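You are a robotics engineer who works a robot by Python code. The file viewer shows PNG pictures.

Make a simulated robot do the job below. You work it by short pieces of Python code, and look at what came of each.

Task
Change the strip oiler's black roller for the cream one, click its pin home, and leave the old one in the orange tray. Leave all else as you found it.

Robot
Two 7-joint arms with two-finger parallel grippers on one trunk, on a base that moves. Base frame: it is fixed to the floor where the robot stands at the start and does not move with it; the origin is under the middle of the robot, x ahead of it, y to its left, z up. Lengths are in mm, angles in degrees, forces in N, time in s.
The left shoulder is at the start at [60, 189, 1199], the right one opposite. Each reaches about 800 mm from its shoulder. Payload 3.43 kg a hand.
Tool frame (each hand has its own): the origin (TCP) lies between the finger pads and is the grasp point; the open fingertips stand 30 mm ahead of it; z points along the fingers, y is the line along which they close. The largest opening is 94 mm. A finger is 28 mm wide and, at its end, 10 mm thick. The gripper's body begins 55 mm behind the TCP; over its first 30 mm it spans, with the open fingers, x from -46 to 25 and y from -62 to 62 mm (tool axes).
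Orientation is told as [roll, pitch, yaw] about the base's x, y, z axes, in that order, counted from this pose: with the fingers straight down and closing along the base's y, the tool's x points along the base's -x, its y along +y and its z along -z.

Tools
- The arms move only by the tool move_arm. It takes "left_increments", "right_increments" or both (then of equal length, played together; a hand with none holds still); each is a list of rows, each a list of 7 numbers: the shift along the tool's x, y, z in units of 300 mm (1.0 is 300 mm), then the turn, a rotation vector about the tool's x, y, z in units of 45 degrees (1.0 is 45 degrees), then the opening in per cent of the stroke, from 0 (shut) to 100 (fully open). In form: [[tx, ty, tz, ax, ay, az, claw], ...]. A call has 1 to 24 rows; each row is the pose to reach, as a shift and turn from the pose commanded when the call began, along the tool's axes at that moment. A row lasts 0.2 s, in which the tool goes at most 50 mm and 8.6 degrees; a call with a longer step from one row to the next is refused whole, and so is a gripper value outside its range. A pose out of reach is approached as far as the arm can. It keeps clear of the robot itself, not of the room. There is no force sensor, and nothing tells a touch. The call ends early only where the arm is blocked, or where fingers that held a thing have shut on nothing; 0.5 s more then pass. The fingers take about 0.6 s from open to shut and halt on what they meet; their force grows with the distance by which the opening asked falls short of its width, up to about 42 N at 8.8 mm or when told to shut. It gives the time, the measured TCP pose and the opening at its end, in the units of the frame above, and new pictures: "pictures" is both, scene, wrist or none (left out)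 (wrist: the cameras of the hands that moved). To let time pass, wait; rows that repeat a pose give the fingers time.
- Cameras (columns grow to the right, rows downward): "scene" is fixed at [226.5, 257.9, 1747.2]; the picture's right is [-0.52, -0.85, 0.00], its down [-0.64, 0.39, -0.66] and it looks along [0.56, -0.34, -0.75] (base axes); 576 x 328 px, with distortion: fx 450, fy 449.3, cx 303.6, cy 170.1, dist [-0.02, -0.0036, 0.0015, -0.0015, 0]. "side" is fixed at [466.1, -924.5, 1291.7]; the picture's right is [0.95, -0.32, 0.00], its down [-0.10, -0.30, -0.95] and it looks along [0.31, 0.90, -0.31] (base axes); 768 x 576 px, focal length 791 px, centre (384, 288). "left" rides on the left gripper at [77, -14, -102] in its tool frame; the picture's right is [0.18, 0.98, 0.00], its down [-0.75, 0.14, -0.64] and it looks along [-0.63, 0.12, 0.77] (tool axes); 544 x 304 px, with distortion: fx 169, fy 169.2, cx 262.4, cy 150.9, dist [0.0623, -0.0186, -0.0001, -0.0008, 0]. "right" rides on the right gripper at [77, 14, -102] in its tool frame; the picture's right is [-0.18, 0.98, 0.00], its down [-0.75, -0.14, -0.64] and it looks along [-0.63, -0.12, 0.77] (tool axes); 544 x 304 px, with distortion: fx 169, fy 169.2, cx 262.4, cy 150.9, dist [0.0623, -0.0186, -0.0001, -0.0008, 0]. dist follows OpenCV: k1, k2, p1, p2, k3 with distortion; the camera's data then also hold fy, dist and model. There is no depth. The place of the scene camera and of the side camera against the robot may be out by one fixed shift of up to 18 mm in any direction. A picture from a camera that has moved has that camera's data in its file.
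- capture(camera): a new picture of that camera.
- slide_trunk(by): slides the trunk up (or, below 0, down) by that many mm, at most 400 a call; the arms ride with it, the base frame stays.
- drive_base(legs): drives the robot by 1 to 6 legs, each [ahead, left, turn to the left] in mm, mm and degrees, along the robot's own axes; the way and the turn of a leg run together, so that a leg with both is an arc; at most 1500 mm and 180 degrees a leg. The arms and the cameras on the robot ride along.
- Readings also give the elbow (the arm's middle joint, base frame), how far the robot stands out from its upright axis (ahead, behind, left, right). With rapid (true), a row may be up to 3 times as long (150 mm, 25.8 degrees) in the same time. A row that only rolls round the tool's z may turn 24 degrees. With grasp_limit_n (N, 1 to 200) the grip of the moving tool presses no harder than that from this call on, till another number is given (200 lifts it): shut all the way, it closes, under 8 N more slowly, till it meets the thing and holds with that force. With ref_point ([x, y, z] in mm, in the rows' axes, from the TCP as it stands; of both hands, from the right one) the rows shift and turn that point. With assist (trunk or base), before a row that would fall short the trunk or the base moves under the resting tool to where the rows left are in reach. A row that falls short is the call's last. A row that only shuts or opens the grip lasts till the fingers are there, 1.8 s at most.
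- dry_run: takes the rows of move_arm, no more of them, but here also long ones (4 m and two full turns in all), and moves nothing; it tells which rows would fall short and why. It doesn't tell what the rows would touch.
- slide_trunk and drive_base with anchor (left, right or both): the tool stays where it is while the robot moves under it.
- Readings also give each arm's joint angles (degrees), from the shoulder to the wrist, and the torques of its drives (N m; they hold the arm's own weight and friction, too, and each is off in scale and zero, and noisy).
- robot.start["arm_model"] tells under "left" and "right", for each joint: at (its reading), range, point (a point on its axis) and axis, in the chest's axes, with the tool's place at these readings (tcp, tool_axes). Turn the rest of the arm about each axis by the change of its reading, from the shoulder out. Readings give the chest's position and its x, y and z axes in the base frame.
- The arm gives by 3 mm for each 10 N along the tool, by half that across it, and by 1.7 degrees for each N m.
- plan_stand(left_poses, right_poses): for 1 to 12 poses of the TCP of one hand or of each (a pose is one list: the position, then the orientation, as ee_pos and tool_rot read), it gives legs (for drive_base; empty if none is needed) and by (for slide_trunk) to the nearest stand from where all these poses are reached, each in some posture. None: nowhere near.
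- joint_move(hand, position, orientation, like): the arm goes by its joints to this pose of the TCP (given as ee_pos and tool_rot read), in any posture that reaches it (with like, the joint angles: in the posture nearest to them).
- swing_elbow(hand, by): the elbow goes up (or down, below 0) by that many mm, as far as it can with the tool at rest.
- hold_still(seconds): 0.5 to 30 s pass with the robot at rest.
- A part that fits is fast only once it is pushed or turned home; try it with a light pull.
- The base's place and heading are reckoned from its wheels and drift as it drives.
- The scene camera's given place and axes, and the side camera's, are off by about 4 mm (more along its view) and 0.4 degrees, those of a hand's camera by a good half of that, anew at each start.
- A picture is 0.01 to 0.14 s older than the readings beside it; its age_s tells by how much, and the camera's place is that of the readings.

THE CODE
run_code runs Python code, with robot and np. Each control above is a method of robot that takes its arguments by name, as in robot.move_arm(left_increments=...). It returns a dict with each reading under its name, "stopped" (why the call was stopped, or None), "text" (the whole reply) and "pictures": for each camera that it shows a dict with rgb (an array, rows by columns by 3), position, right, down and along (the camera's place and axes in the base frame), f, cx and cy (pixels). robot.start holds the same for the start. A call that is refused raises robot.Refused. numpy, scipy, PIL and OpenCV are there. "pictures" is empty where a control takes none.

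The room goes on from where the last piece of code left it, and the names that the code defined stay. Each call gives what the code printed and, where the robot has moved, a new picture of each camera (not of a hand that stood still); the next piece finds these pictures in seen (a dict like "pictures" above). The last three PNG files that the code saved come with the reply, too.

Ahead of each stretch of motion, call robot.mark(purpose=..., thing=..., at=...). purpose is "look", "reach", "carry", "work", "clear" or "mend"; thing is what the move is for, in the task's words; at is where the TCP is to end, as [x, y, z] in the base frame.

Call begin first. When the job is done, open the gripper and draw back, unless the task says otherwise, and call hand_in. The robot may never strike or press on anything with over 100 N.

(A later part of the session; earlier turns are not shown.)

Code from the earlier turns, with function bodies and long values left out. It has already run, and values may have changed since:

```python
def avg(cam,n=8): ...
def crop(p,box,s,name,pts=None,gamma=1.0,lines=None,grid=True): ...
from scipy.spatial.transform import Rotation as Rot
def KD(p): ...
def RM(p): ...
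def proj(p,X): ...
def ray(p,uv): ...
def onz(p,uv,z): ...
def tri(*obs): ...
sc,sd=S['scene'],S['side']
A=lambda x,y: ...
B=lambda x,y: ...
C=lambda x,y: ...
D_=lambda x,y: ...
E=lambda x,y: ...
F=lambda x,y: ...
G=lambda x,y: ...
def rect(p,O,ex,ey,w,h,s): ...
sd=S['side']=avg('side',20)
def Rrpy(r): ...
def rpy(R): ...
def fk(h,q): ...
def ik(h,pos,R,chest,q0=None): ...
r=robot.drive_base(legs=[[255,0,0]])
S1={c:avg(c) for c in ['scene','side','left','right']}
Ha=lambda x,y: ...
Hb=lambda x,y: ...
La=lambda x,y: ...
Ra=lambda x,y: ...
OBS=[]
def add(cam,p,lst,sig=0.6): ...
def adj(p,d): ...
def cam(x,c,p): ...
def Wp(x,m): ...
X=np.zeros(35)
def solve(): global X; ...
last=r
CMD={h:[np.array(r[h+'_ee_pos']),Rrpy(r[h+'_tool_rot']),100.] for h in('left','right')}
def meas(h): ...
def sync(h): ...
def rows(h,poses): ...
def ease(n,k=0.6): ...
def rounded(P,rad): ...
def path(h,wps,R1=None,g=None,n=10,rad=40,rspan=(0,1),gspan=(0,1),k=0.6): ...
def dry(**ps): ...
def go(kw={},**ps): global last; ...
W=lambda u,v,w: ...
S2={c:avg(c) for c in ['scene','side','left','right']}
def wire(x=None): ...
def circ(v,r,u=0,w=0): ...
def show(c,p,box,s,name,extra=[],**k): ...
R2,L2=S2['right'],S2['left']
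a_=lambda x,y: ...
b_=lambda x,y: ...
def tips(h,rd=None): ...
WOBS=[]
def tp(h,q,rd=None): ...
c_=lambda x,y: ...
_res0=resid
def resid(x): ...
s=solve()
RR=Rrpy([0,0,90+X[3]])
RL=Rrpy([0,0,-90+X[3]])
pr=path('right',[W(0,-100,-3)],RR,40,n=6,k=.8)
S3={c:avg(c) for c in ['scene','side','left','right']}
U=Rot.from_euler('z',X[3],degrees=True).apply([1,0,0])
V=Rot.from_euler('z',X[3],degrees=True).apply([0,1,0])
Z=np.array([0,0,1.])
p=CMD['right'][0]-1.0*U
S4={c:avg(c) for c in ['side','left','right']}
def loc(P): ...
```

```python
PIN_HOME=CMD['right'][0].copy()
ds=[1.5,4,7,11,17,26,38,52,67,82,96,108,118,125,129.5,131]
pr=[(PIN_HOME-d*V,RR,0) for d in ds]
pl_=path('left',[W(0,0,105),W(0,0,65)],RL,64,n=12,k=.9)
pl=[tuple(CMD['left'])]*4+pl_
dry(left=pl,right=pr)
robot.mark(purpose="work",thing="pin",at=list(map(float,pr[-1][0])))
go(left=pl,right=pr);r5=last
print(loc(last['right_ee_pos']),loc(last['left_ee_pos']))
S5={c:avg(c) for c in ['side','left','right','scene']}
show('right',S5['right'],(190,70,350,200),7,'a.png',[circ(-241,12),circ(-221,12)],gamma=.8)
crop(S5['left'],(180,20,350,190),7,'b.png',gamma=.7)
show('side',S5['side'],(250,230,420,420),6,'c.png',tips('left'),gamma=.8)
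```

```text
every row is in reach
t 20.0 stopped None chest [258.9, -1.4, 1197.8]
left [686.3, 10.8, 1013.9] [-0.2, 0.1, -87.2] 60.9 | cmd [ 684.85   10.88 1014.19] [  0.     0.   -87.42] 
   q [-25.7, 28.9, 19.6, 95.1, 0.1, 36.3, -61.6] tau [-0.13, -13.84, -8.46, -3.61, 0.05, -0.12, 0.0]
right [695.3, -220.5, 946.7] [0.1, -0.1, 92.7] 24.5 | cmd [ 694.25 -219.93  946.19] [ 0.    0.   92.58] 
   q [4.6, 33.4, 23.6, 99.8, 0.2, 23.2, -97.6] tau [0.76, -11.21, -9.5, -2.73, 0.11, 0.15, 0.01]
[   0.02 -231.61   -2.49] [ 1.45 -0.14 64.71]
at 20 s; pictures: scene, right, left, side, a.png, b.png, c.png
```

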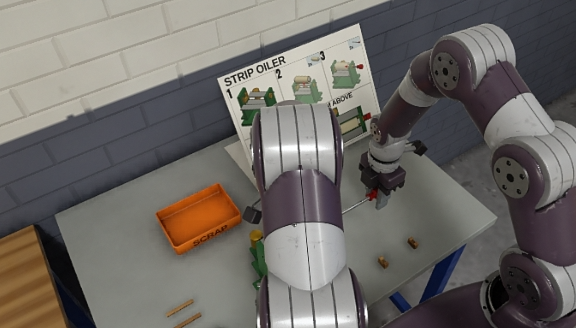

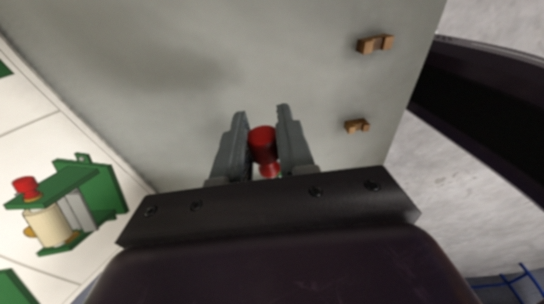

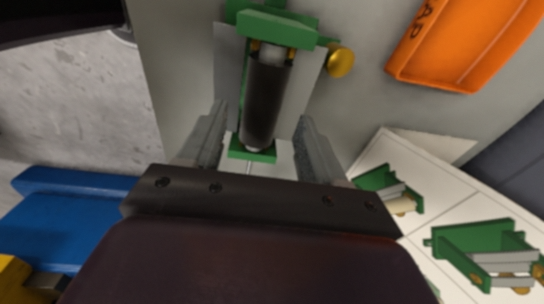

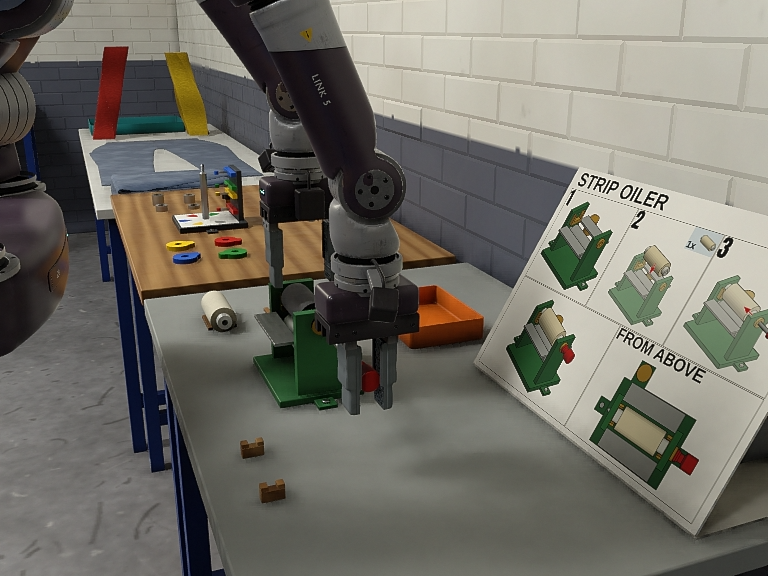

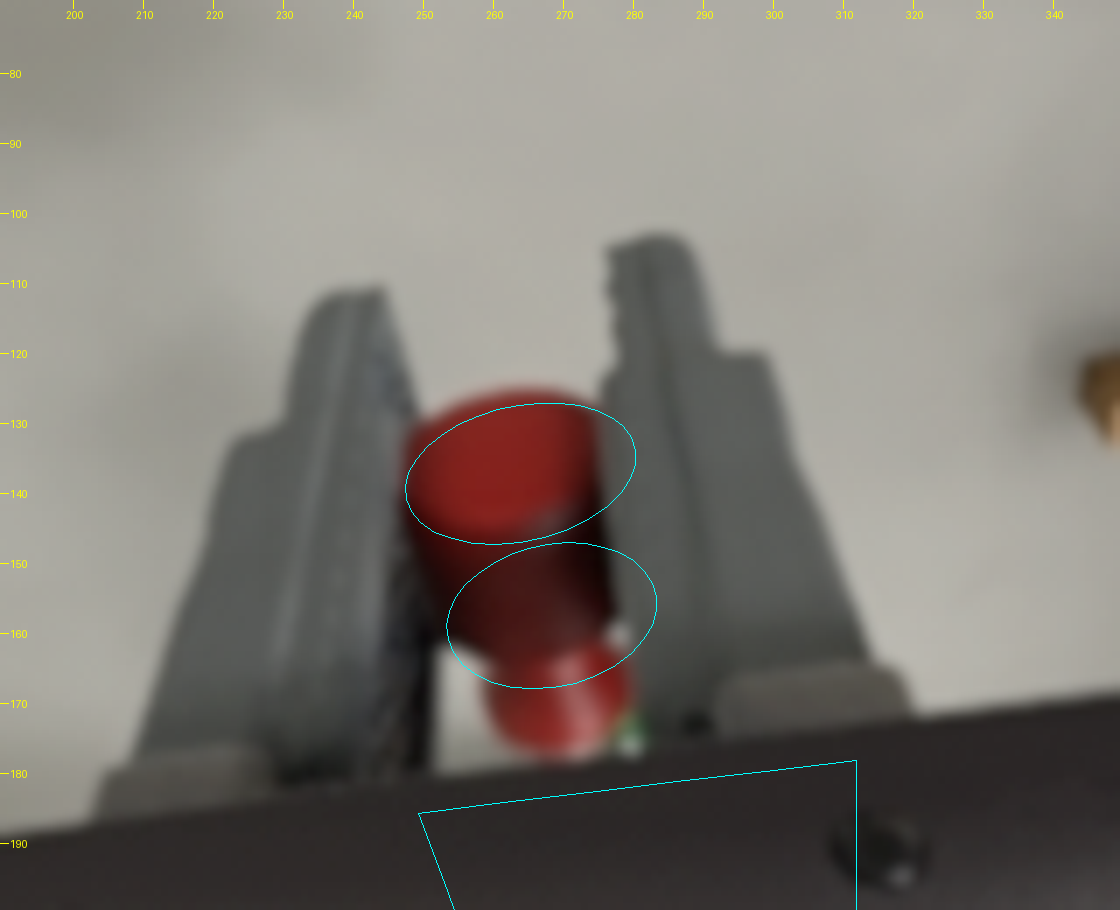

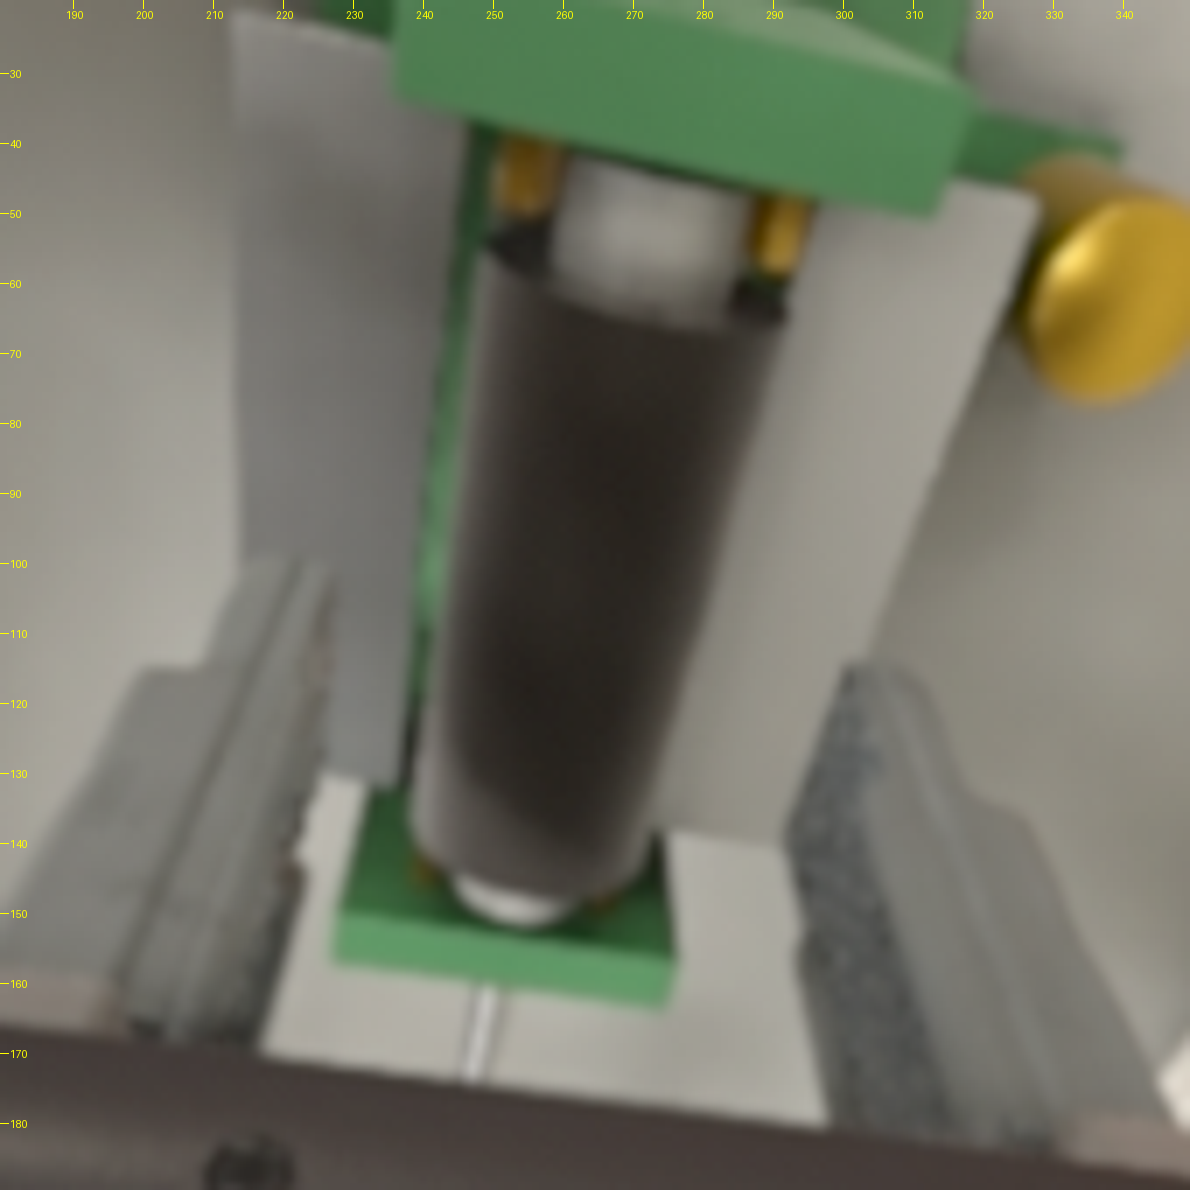

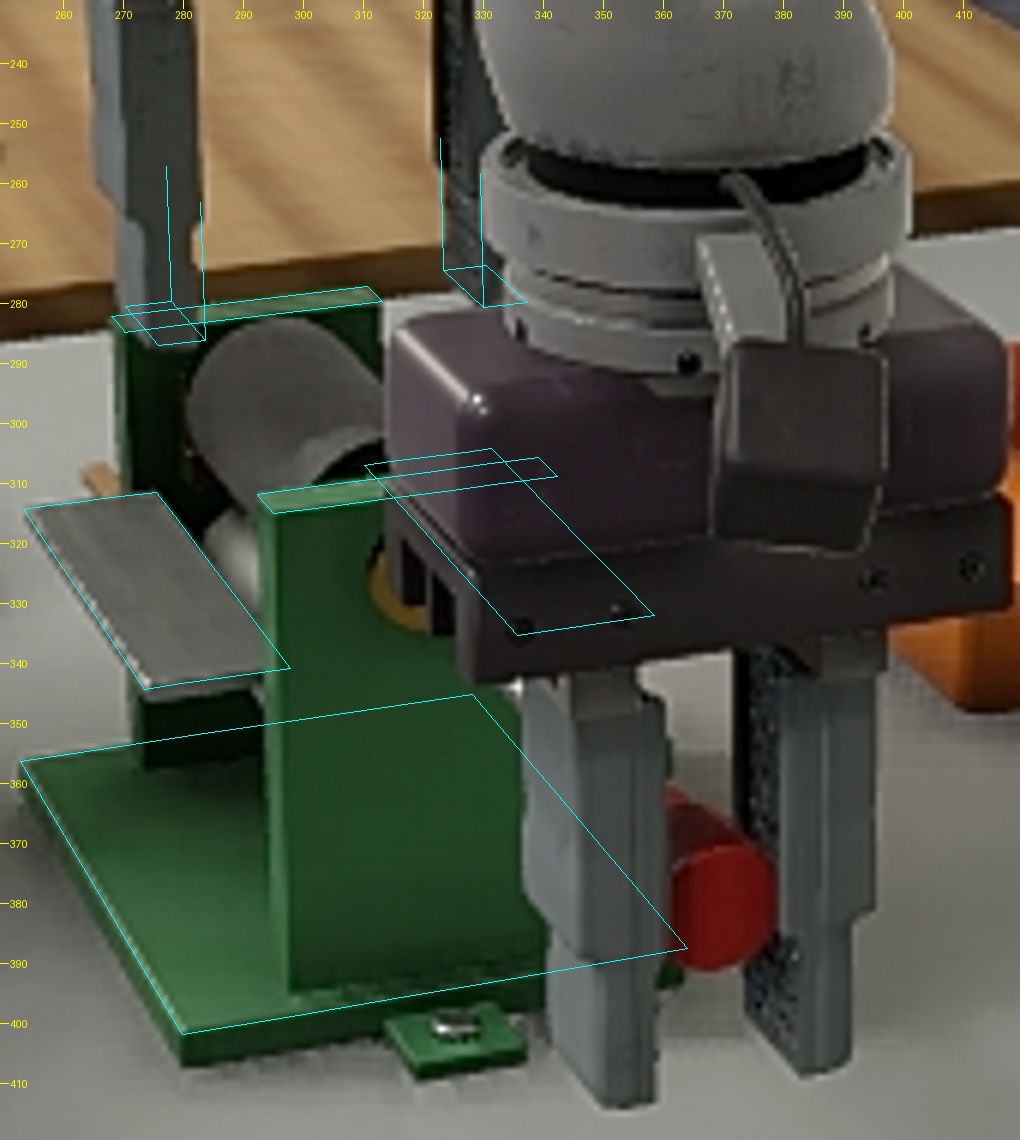

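```python
d_=lambda x,y:(180+x/7-.5,20+y/7-.5)
add('left',S5['left'],[((-30,56,'t'),d_(391,97)),((30,56,'t'),d_(935,220)),((30,68,'t'),d_(979,96)),((-30,-56,'t'),d_(335,908)),((-30,-68,'t'),d_(329,963)),((30,-56,'t'),d_(680,958)),((30,-68,'t'),d_(667,1010)),((-55,56,'p'),d_(232,7)),((55,56,'p'),d_(1043,199))],.45)
s=solve();print(s.fun[2*(len(OBS)-9):2*len(OBS)].reshape(-1,2).T.round(1))
U=Rot.from_euler('z',X[3],degrees=True).apply([1,0,0]);V_=Rot.from_euler('z',X[3],degrees=True).apply([0,1,0]);VPIN=V.copy();V=V_
print(loc(last['left_ee_pos']))
sync('left');RL=Rrpy([0,0,-90+X[3]])
pl=path('left',[W(0,0,16)],RL,56,n=5,k=.8)
robot.mark(purpose="reach",thing="black roller",at=list(map(float,pl[-1][0])))
go(left=pl);r6=last;print(loc(last['left_ee_pos']))
S6={c:avg(c) for c in ['side','left']}
show('left',S6['left'],(170,0,370,200),6,'a.png',[circ(43,19.5,0,-1.2),circ(-43,19.5,0,-1.2),circ(55,11,0,-1.2)]+tips('left'),gamma=.7)
show('side',S6['side'],(250,250,350,360),9,'b.png',tips('left'),gamma=.8)
```

```text
[ 685.19   11.48  949.09    2.53   14.9   -24.16  -93.01 -100.44] [0.4  0.39 0.92 0.14 0.67 0.87 0.95 1.  ]
L [-1.16  2.56 -0.68  0.09  0.17 -0.04] R [-1.95  1.75  1.2  -0.01  0.29  0.04] 
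sc [-2.29 -2.26  1.07  0.08 -0.3  -0.  ] sd [-1.93  0.54 -2.26 -0.3   0.14 -0.02] [ 5.74 -8.9   6.42]
[[-0.1 -1.  -0.7 -0.1  0.5  1.4  0.3 -1.4 -0.7]
 [-0.1  0.7 -2.3  0.5 -0.2  0.6 -0.4  0.5  1. ]]
[ 1.08 -0.73 64.81]
t 21.9 stopped None chest [258.9, -1.4, 1197.8]
left [683.6, 9.5, 964.2] [0.2, -0.2, -87.4] 53.1 | cmd [685.19  11.48 965.09] [  0.     0.   -87.47] 
   q [-25.8, 33.9, 22.6, 93.7, 0.2, 29.4, -61.6] tau [0.03, -14.05, -8.31, -3.56, 0.05, -0.12, 0.03]
right [695.5, -220.8, 946.5] [0.1, -0.2, 92.7] 24.5 | cmd [ 694.25 -219.93  946.19] [ 0.    0.   92.58] 
   q [4.7, 33.5, 23.5, 99.7, 0.3, 23.2, -97.8] tau [0.28, -11.53, -9.22, -2.47, 0.06, 0.08, 0.0]
[-1.68 -1.91 15.11]
at 22 s; pictures: scene, left, side, a.png, b.png
```

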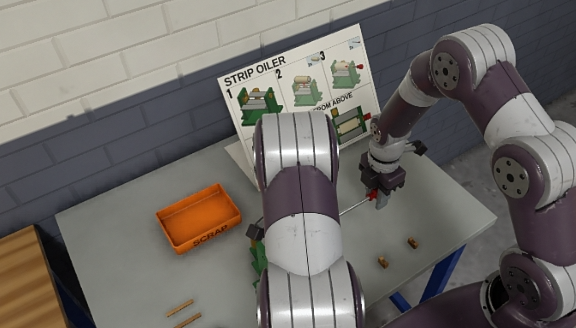

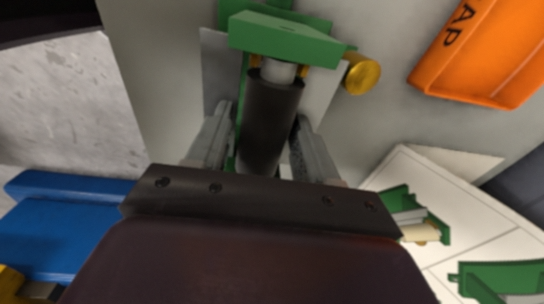

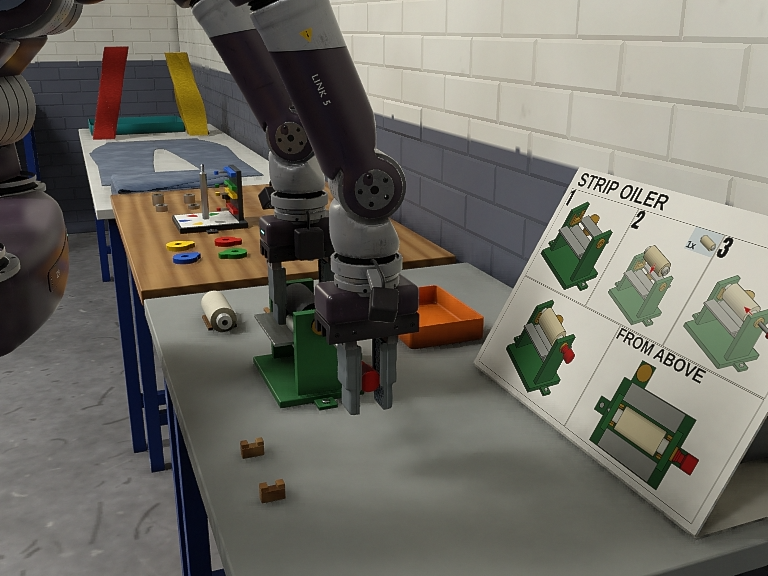

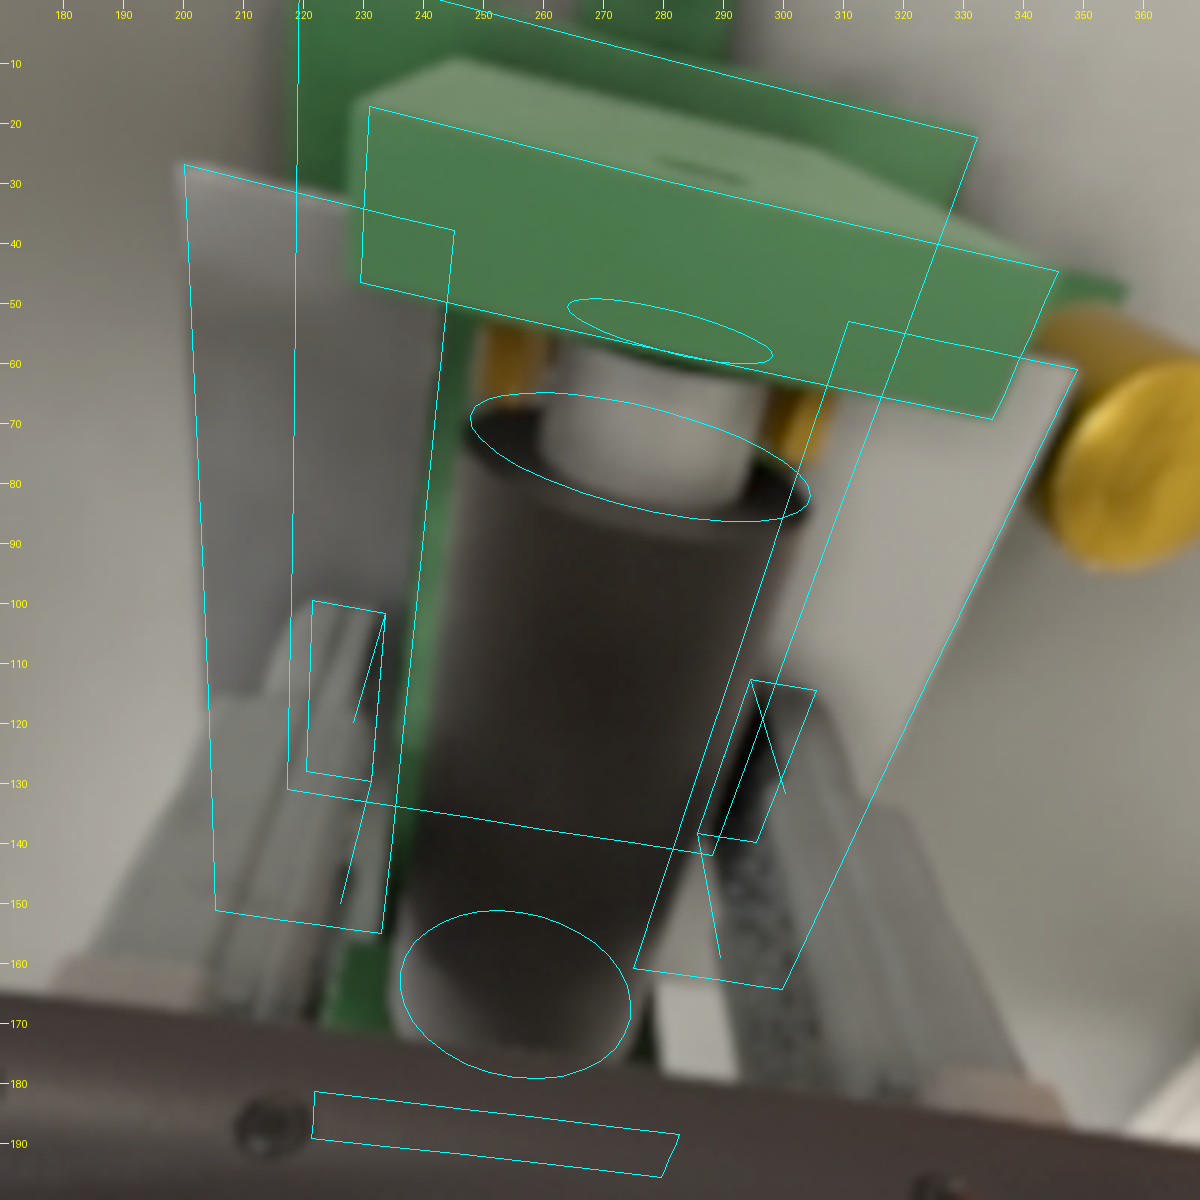

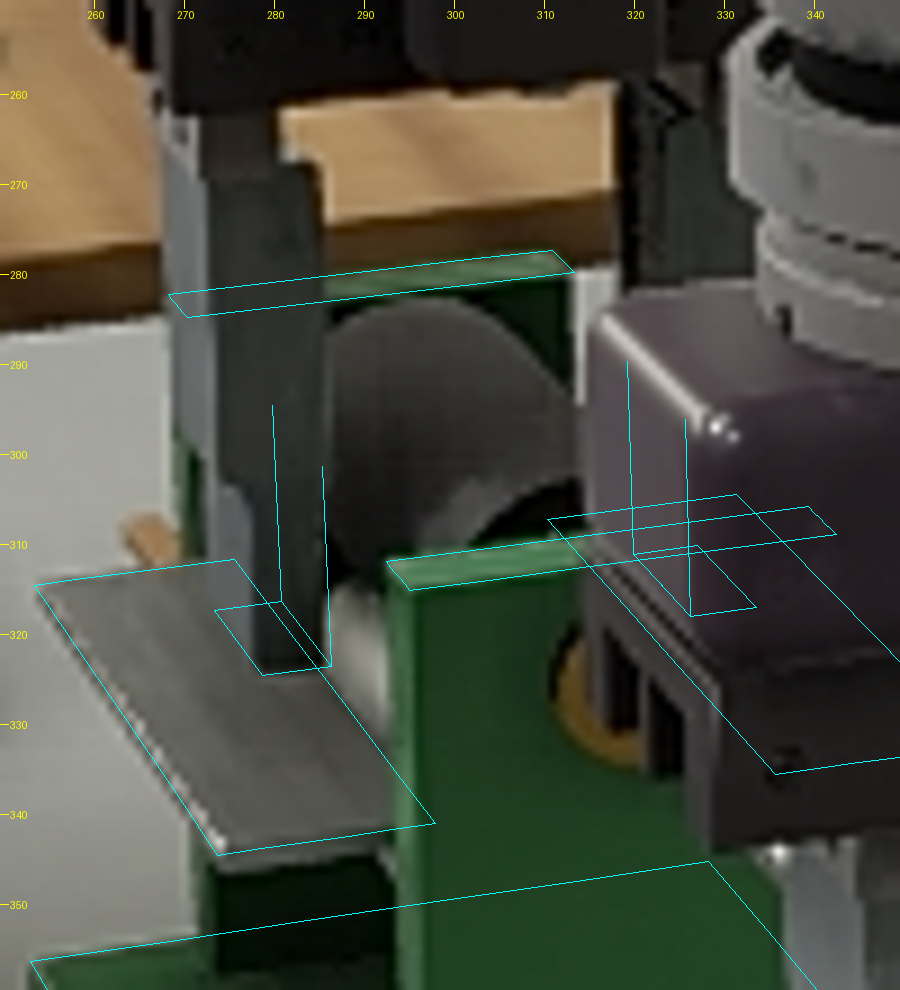

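```python
p=CMD['left'][0]+0.9*U
go(kw=dict(grasp_limit_n=30),left=[(p,RL,48),(p,RL,0)]);r7=last;print(loc(last['left_ee_pos']))
S7={c:avg(c,4) for c in ['left']}
GRIP_CMD=p.copy()
robot.mark(purpose="carry",thing="black roller",at=list(map(float,p+8*Z)))
go(left=[(p+d*Z,RL,0) for d in(2,5,8)]);r8=last;print(loc(last['left_ee_pos']))
S8={c:avg(c,4) for c in ['side','left','right']}
crop(S7['left'],(170,0,370,200),5,'a.png',gamma=.7)
crop(S8['left'],(170,0,370,200),5,'b.png',gamma=.7)
show('side',S8['side'],(250,250,350,360),9,'c.png',[circ(43,20,0,7),circ(-43,20,0,7)],gamma=.8)
```

```text
t 25.6 stopped None chest [258.6, -1.3, 1197.8]
left [687.3, 10.1, 965.7] [-0.2, -0.1, -87.5] 37.8 | cmd [686.09  11.52 965.09] [  0.     0.   -87.47] 
   q [-25.6, 34.4, 22.3, 93.1, 0.2, 30.1, -62.1] tau [-0.01, -13.13, -7.82, -3.42, 0.02, -0.22, 0.03]
right [695.4, -220.6, 946.5] [0.1, -0.2, 92.7] 24.5 | cmd [ 694.25 -219.93  946.19] [ 0.    0.   92.58] 
   q [4.7, 33.6, 23.5, 99.7, 0.4, 23.2, -97.9] tau [0.35, -11.78, -9.32, -2.44, 0.07, 0.07, 0.01]
[ 2.04 -1.47 16.61]
t 26.6 stopped None chest [259.1, -1.2, 1197.7]
left [684.9, 8.7, 972.6] [-0.2, 0.0, -87.5] 37.8 | cmd [686.09  11.52 973.09] [  0.     0.   -87.47] 
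   q [-25.8, 33.3, 22.1, 93.7, 0.0, 30.9, -61.7] tau [-0.5, -14.63, -8.97, -3.78, 0.22, -0.12, -0.05]
right [695.6, -220.5, 946.5] [0.1, -0.2, 92.7] 24.5 | cmd [ 694.25 -219.93  946.19] [ 0.    0.   92.58] 
   q [4.7, 33.5, 23.5, 99.7, 0.3, 23.2, -97.8] tau [0.34, -11.72, -9.29, -2.45, 0.03, 0.06, 0.05]
[-0.41 -2.76 23.51]
at 27 s; pictures: scene, left, side, a.png, b.png, c.png
```

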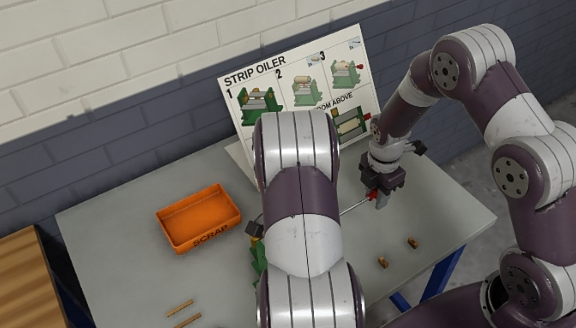

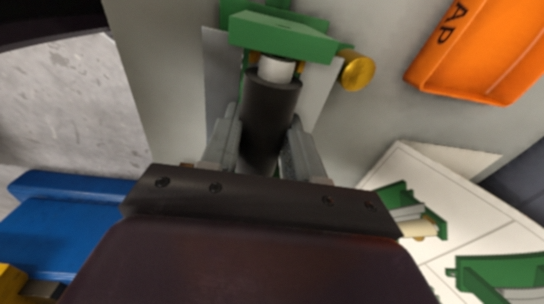

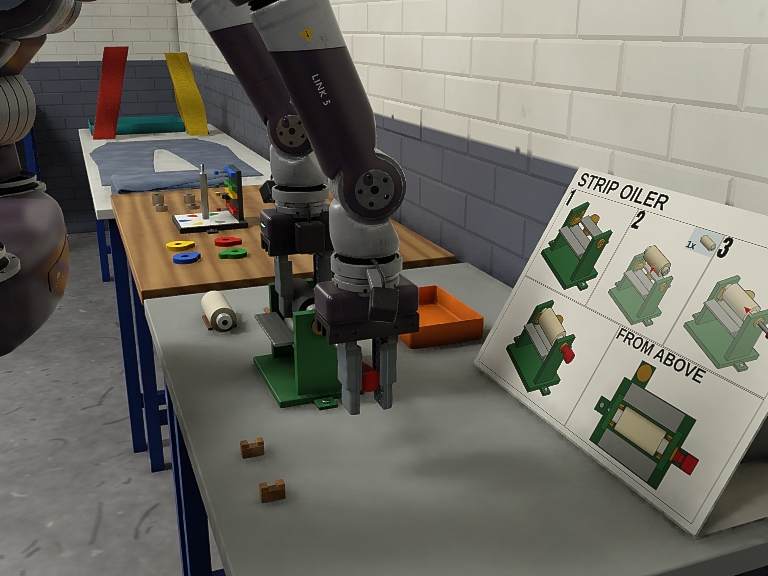

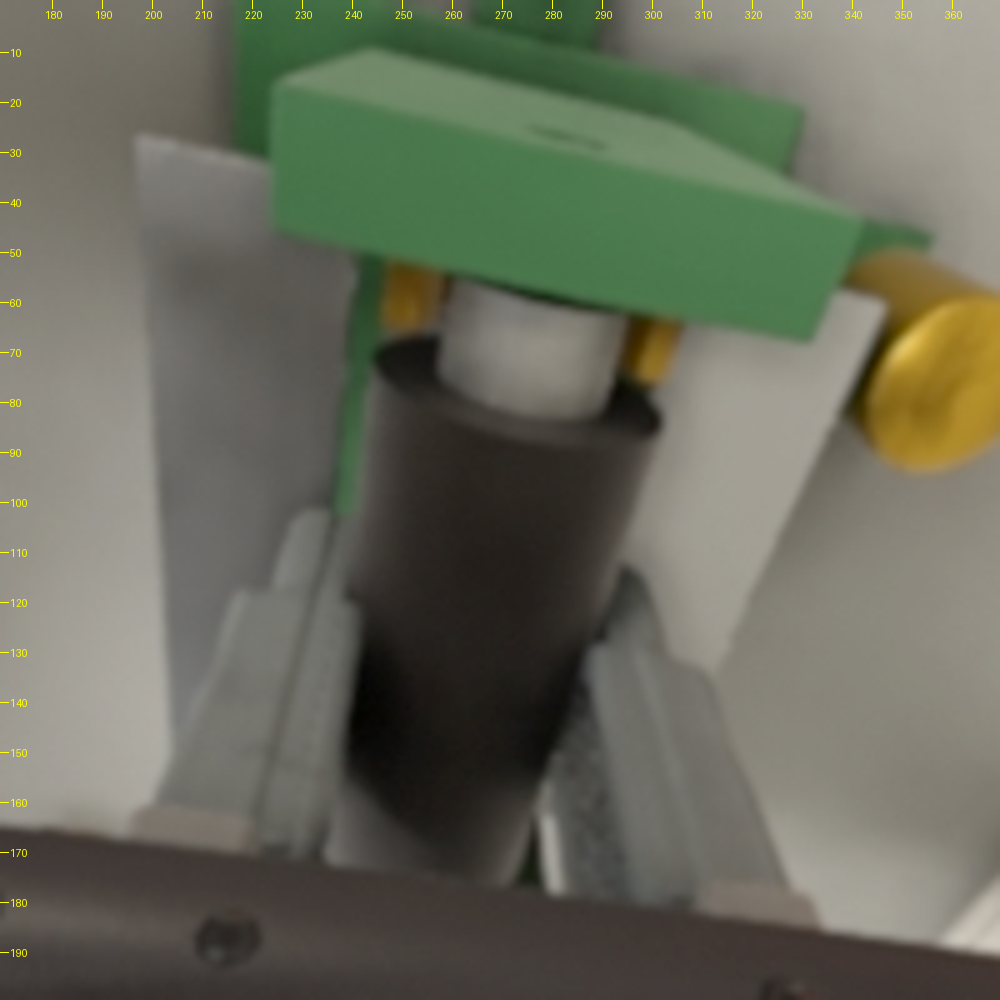

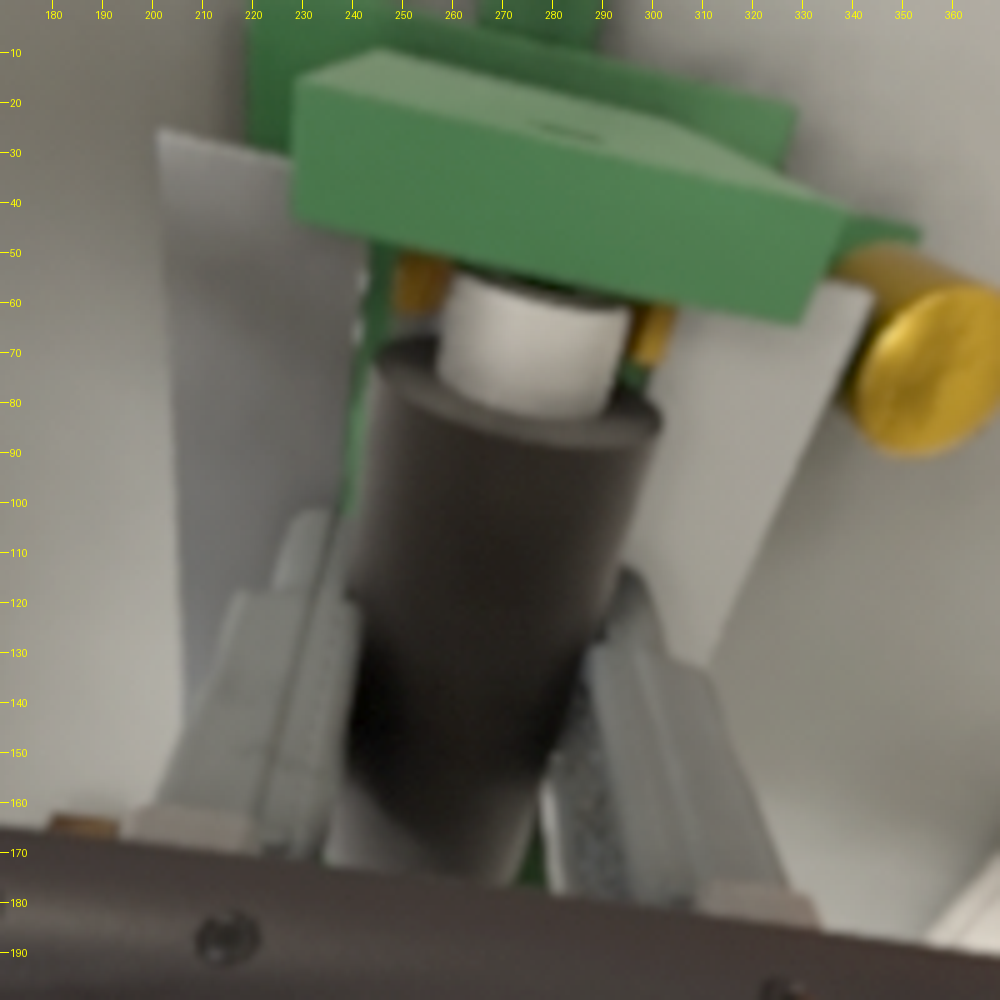

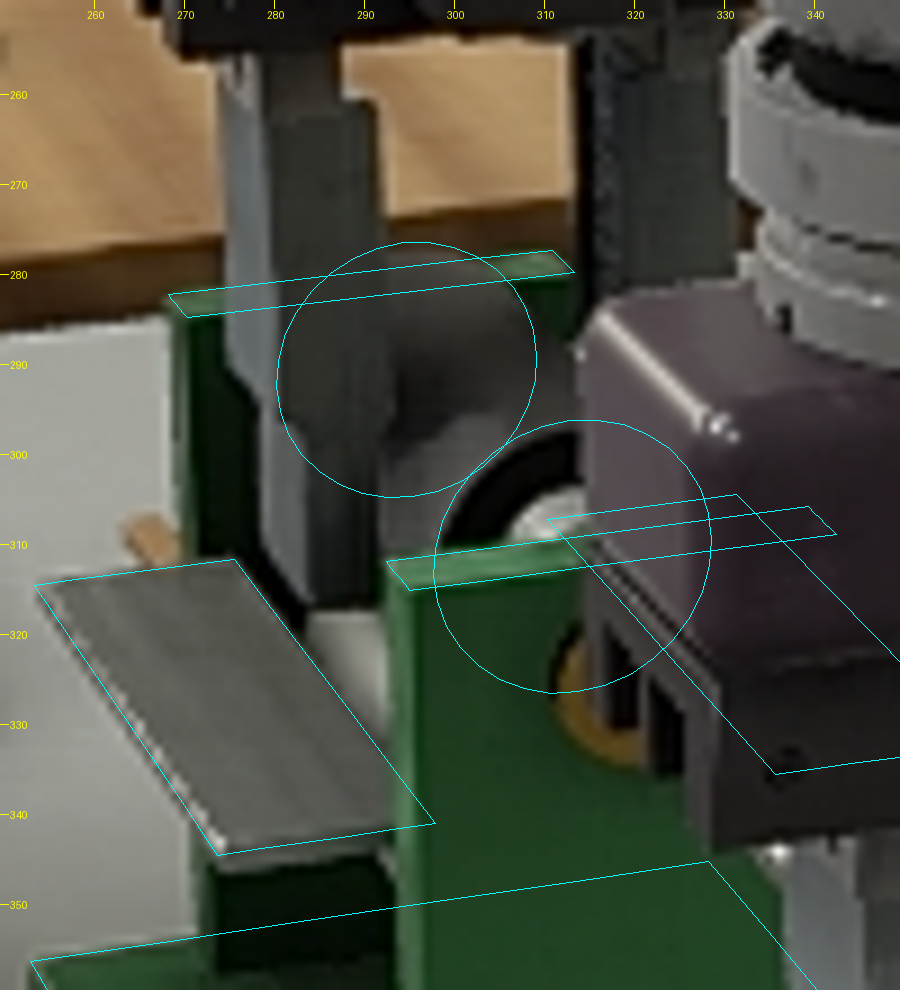

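```python
scC,sdC=cam(X,'scene',sc),cam(X,'side',sd)
TC=np.array([tri((scC,a),(sdC,b))[0] for a,b in [(C(108,303),(437,285)),(C(548,88),(484,316)),(C(708,305),(412,326)),(C(248,548),(371,292))]])
print(TC,TC.mean(0));ZT=X[2]+X[7];print('table',ZT)
lc=cam(X,'left',L2);crop(L2,(320,0,500,150),6,'a.png',pts=proj(lc,TC))
tc=TC.mean(0)
RT=Rrpy([13,0,-90+X[3]])
rc=np.array([tc[0]-2,tc[1],ZT+2.5+20+2]);pT=rc-17*RT[:,2];print(pT)
p0=CMD['left'][0]
pl=path('left',[p0+72*Z,pT+np.array([-15,0,130]),pT+np.array([-2,0,14])],RT,0,n=20,rad=45,rspan=(.2,.75),k=.85)
for q in pl: print(loc(q[0]),rpy(q[1]))
dry(left=pl+[(pT,RT,0)])
print(ik('left',pT,RT,np.array(last['chest position'])),ik('left',pT+np.array([-15,0,100]),RT,np.array(last['chest position'])))
```

```text
[[963.7  229.52 878.59]
 [970.05  62.24 881.98]
 [852.4   55.41 883.3 ]
 [844.72 223.11 881.22]] [907.72 142.57 881.28]
table 848.6520698952634
[901.9  142.4  889.72]
[ 0.9   0.   29.09] [  0.     0.   -87.47]
[ 0.9  0.  38.3] [  0.     0.   -87.47]
[ 0.9   0.   51.49] [  0.     0.   -87.47]
[ 1.59  0.41 68.35] [  0.     0.   -87.47]
[10.18  5.48 85.38] [  0.     0.   -87.47]
[29.1  16.66 91.7 ] [  0.48   0.   -87.47]
[51.16 29.69 89.82] [  2.     0.   -87.47]
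[74.8  43.65 86.92] [  3.63   0.   -87.47]
[99.54 58.26 83.87] [  5.34   0.   -87.47]
[124.85  73.21  80.76] [  7.09   0.   -87.47]
[150.15  88.16  77.65] [  8.84   0.   -87.47]
[174.87 102.73  74.28] [ 10.55   0.   -87.47]
[196.56 114.93  63.04] [ 12.18   0.   -87.47]
[209.04 120.87  41.76] [ 13.     0.   -87.47]
[213.07 121.64  18.93] [ 13.     0.   -87.47]
[215.33 121.54  -1.24] [ 13.     0.   -87.47]
[217.21 121.46 -18.05] [ 13.     0.   -87.47]
[218.68 121.4  -31.16] [ 13.     0.   -87.47]
[219.7  121.35 -40.32] [ 13.     0.   -87.47]
[220.27 121.33 -45.37] [ 13.     0.   -87.47]
every row is in reach
(array([ -5.01,  73.76,   3.59,  54.46,  -2.91,  35.39, -80.28]), np.float64(0.0005641755690087299)) (array([ -5.15,  56.84,   5.71,  65.23,  -2.7 ,  39.41, -80.42]), np.float64(0.0004189395120018915))
at 29 s; pictures: scene, side, a.png
```

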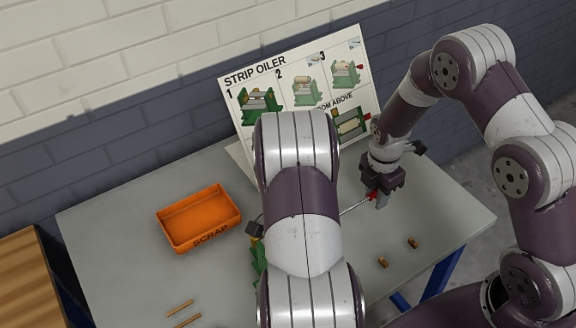

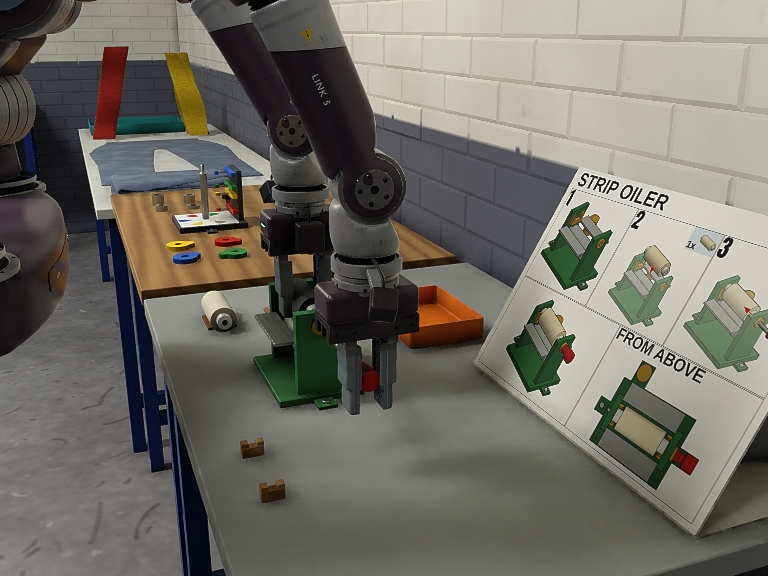

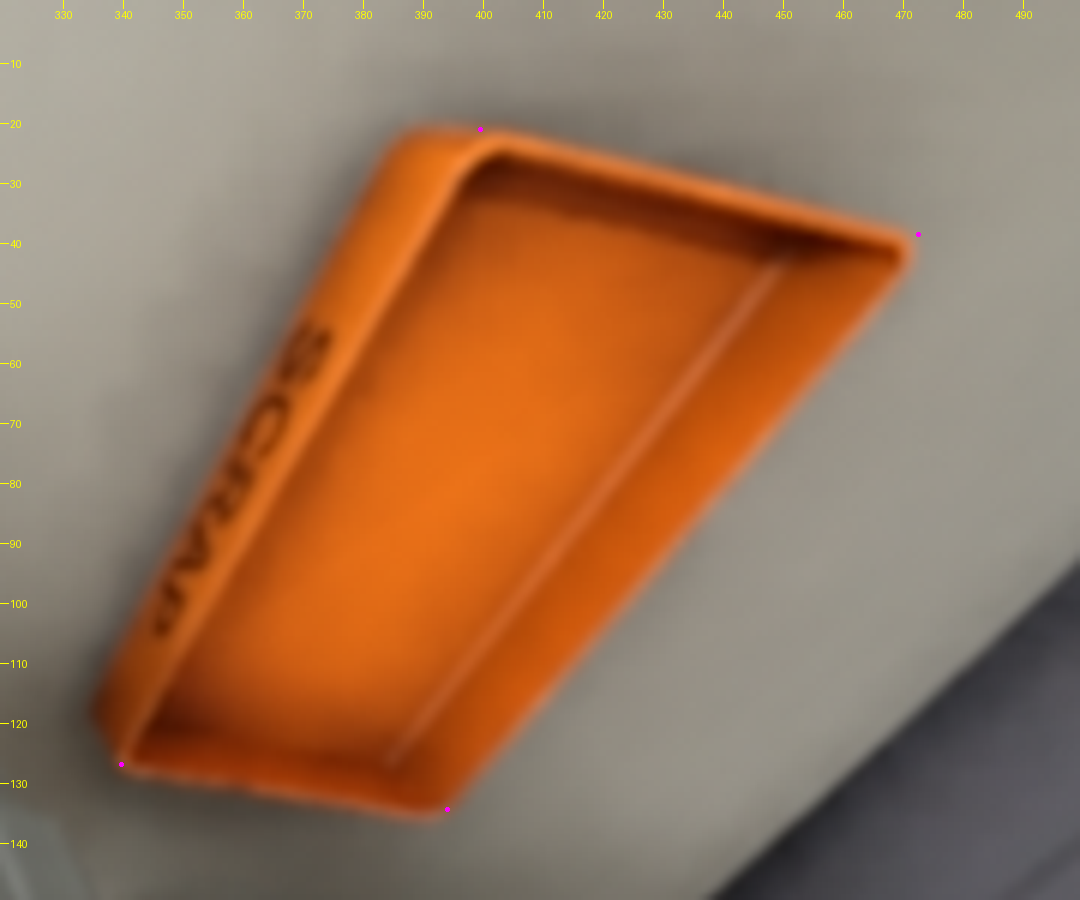

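```python
robot.mark(purpose="carry",thing="black roller",at=list(map(float,pT)))
go(left=pl);r9=last
S9={c:avg(c,6) for c in ['side','left','right','scene']}
def rollw(h,rd=None,off=(2,0,17)):
    return [np.array([tp(h,(off[0]+a,off[1]+r*np.cos(t),off[2]+r*np.sin(t)),rd) for t in np.linspace(0,2*np.pi,33)]) for a,r in[(43,20),(-43,20),(55,11),(43,11)]]
tray=[np.vstack([TC,TC[:1]]),np.c_[np.vstack([TC,TC[:1]])[:,:2],[ZT+2.5]*5]]
show('side',S9['side'],(370,230,500,360),8,'a.png',tips('left')+rollw('left')+tray,gamma=.8)
show('left',S9['left'],(150,0,400,200),5,'b.png',rollw('left')+tray,gamma=.7)
crop(S9['scene'],(140,160,400,328),5,'c.png',gamma=.7)
```

```text
t 33.1 stopped None chest [261.4, -1.3, 1198.5]
left [901.0, 141.3, 904.1] [13.1, 0.0, -87.8] 37.8 | cmd [899.9  142.4  903.72] [ 13.     0.   -87.47] 
   q [-5.2, 68.0, 10.3, 52.9, -3.1, 35.7, -80.1] tau [-0.02, -19.47, -10.01, -4.71, 0.01, -0.39, 0.02]
right [695.7, -220.3, 946.5] [0.1, -0.2, 92.7] 24.5 | cmd [ 694.25 -219.93  946.19] [ 0.    0.   92.58] 
   q [4.7, 33.4, 23.6, 99.9, 0.4, 23.1, -97.9] tau [0.32, -11.42, -9.32, -2.56, 0.01, 0.1, 0.06]
at 33 s; pictures: scene, left, side, a.png, b.png, c.png
```

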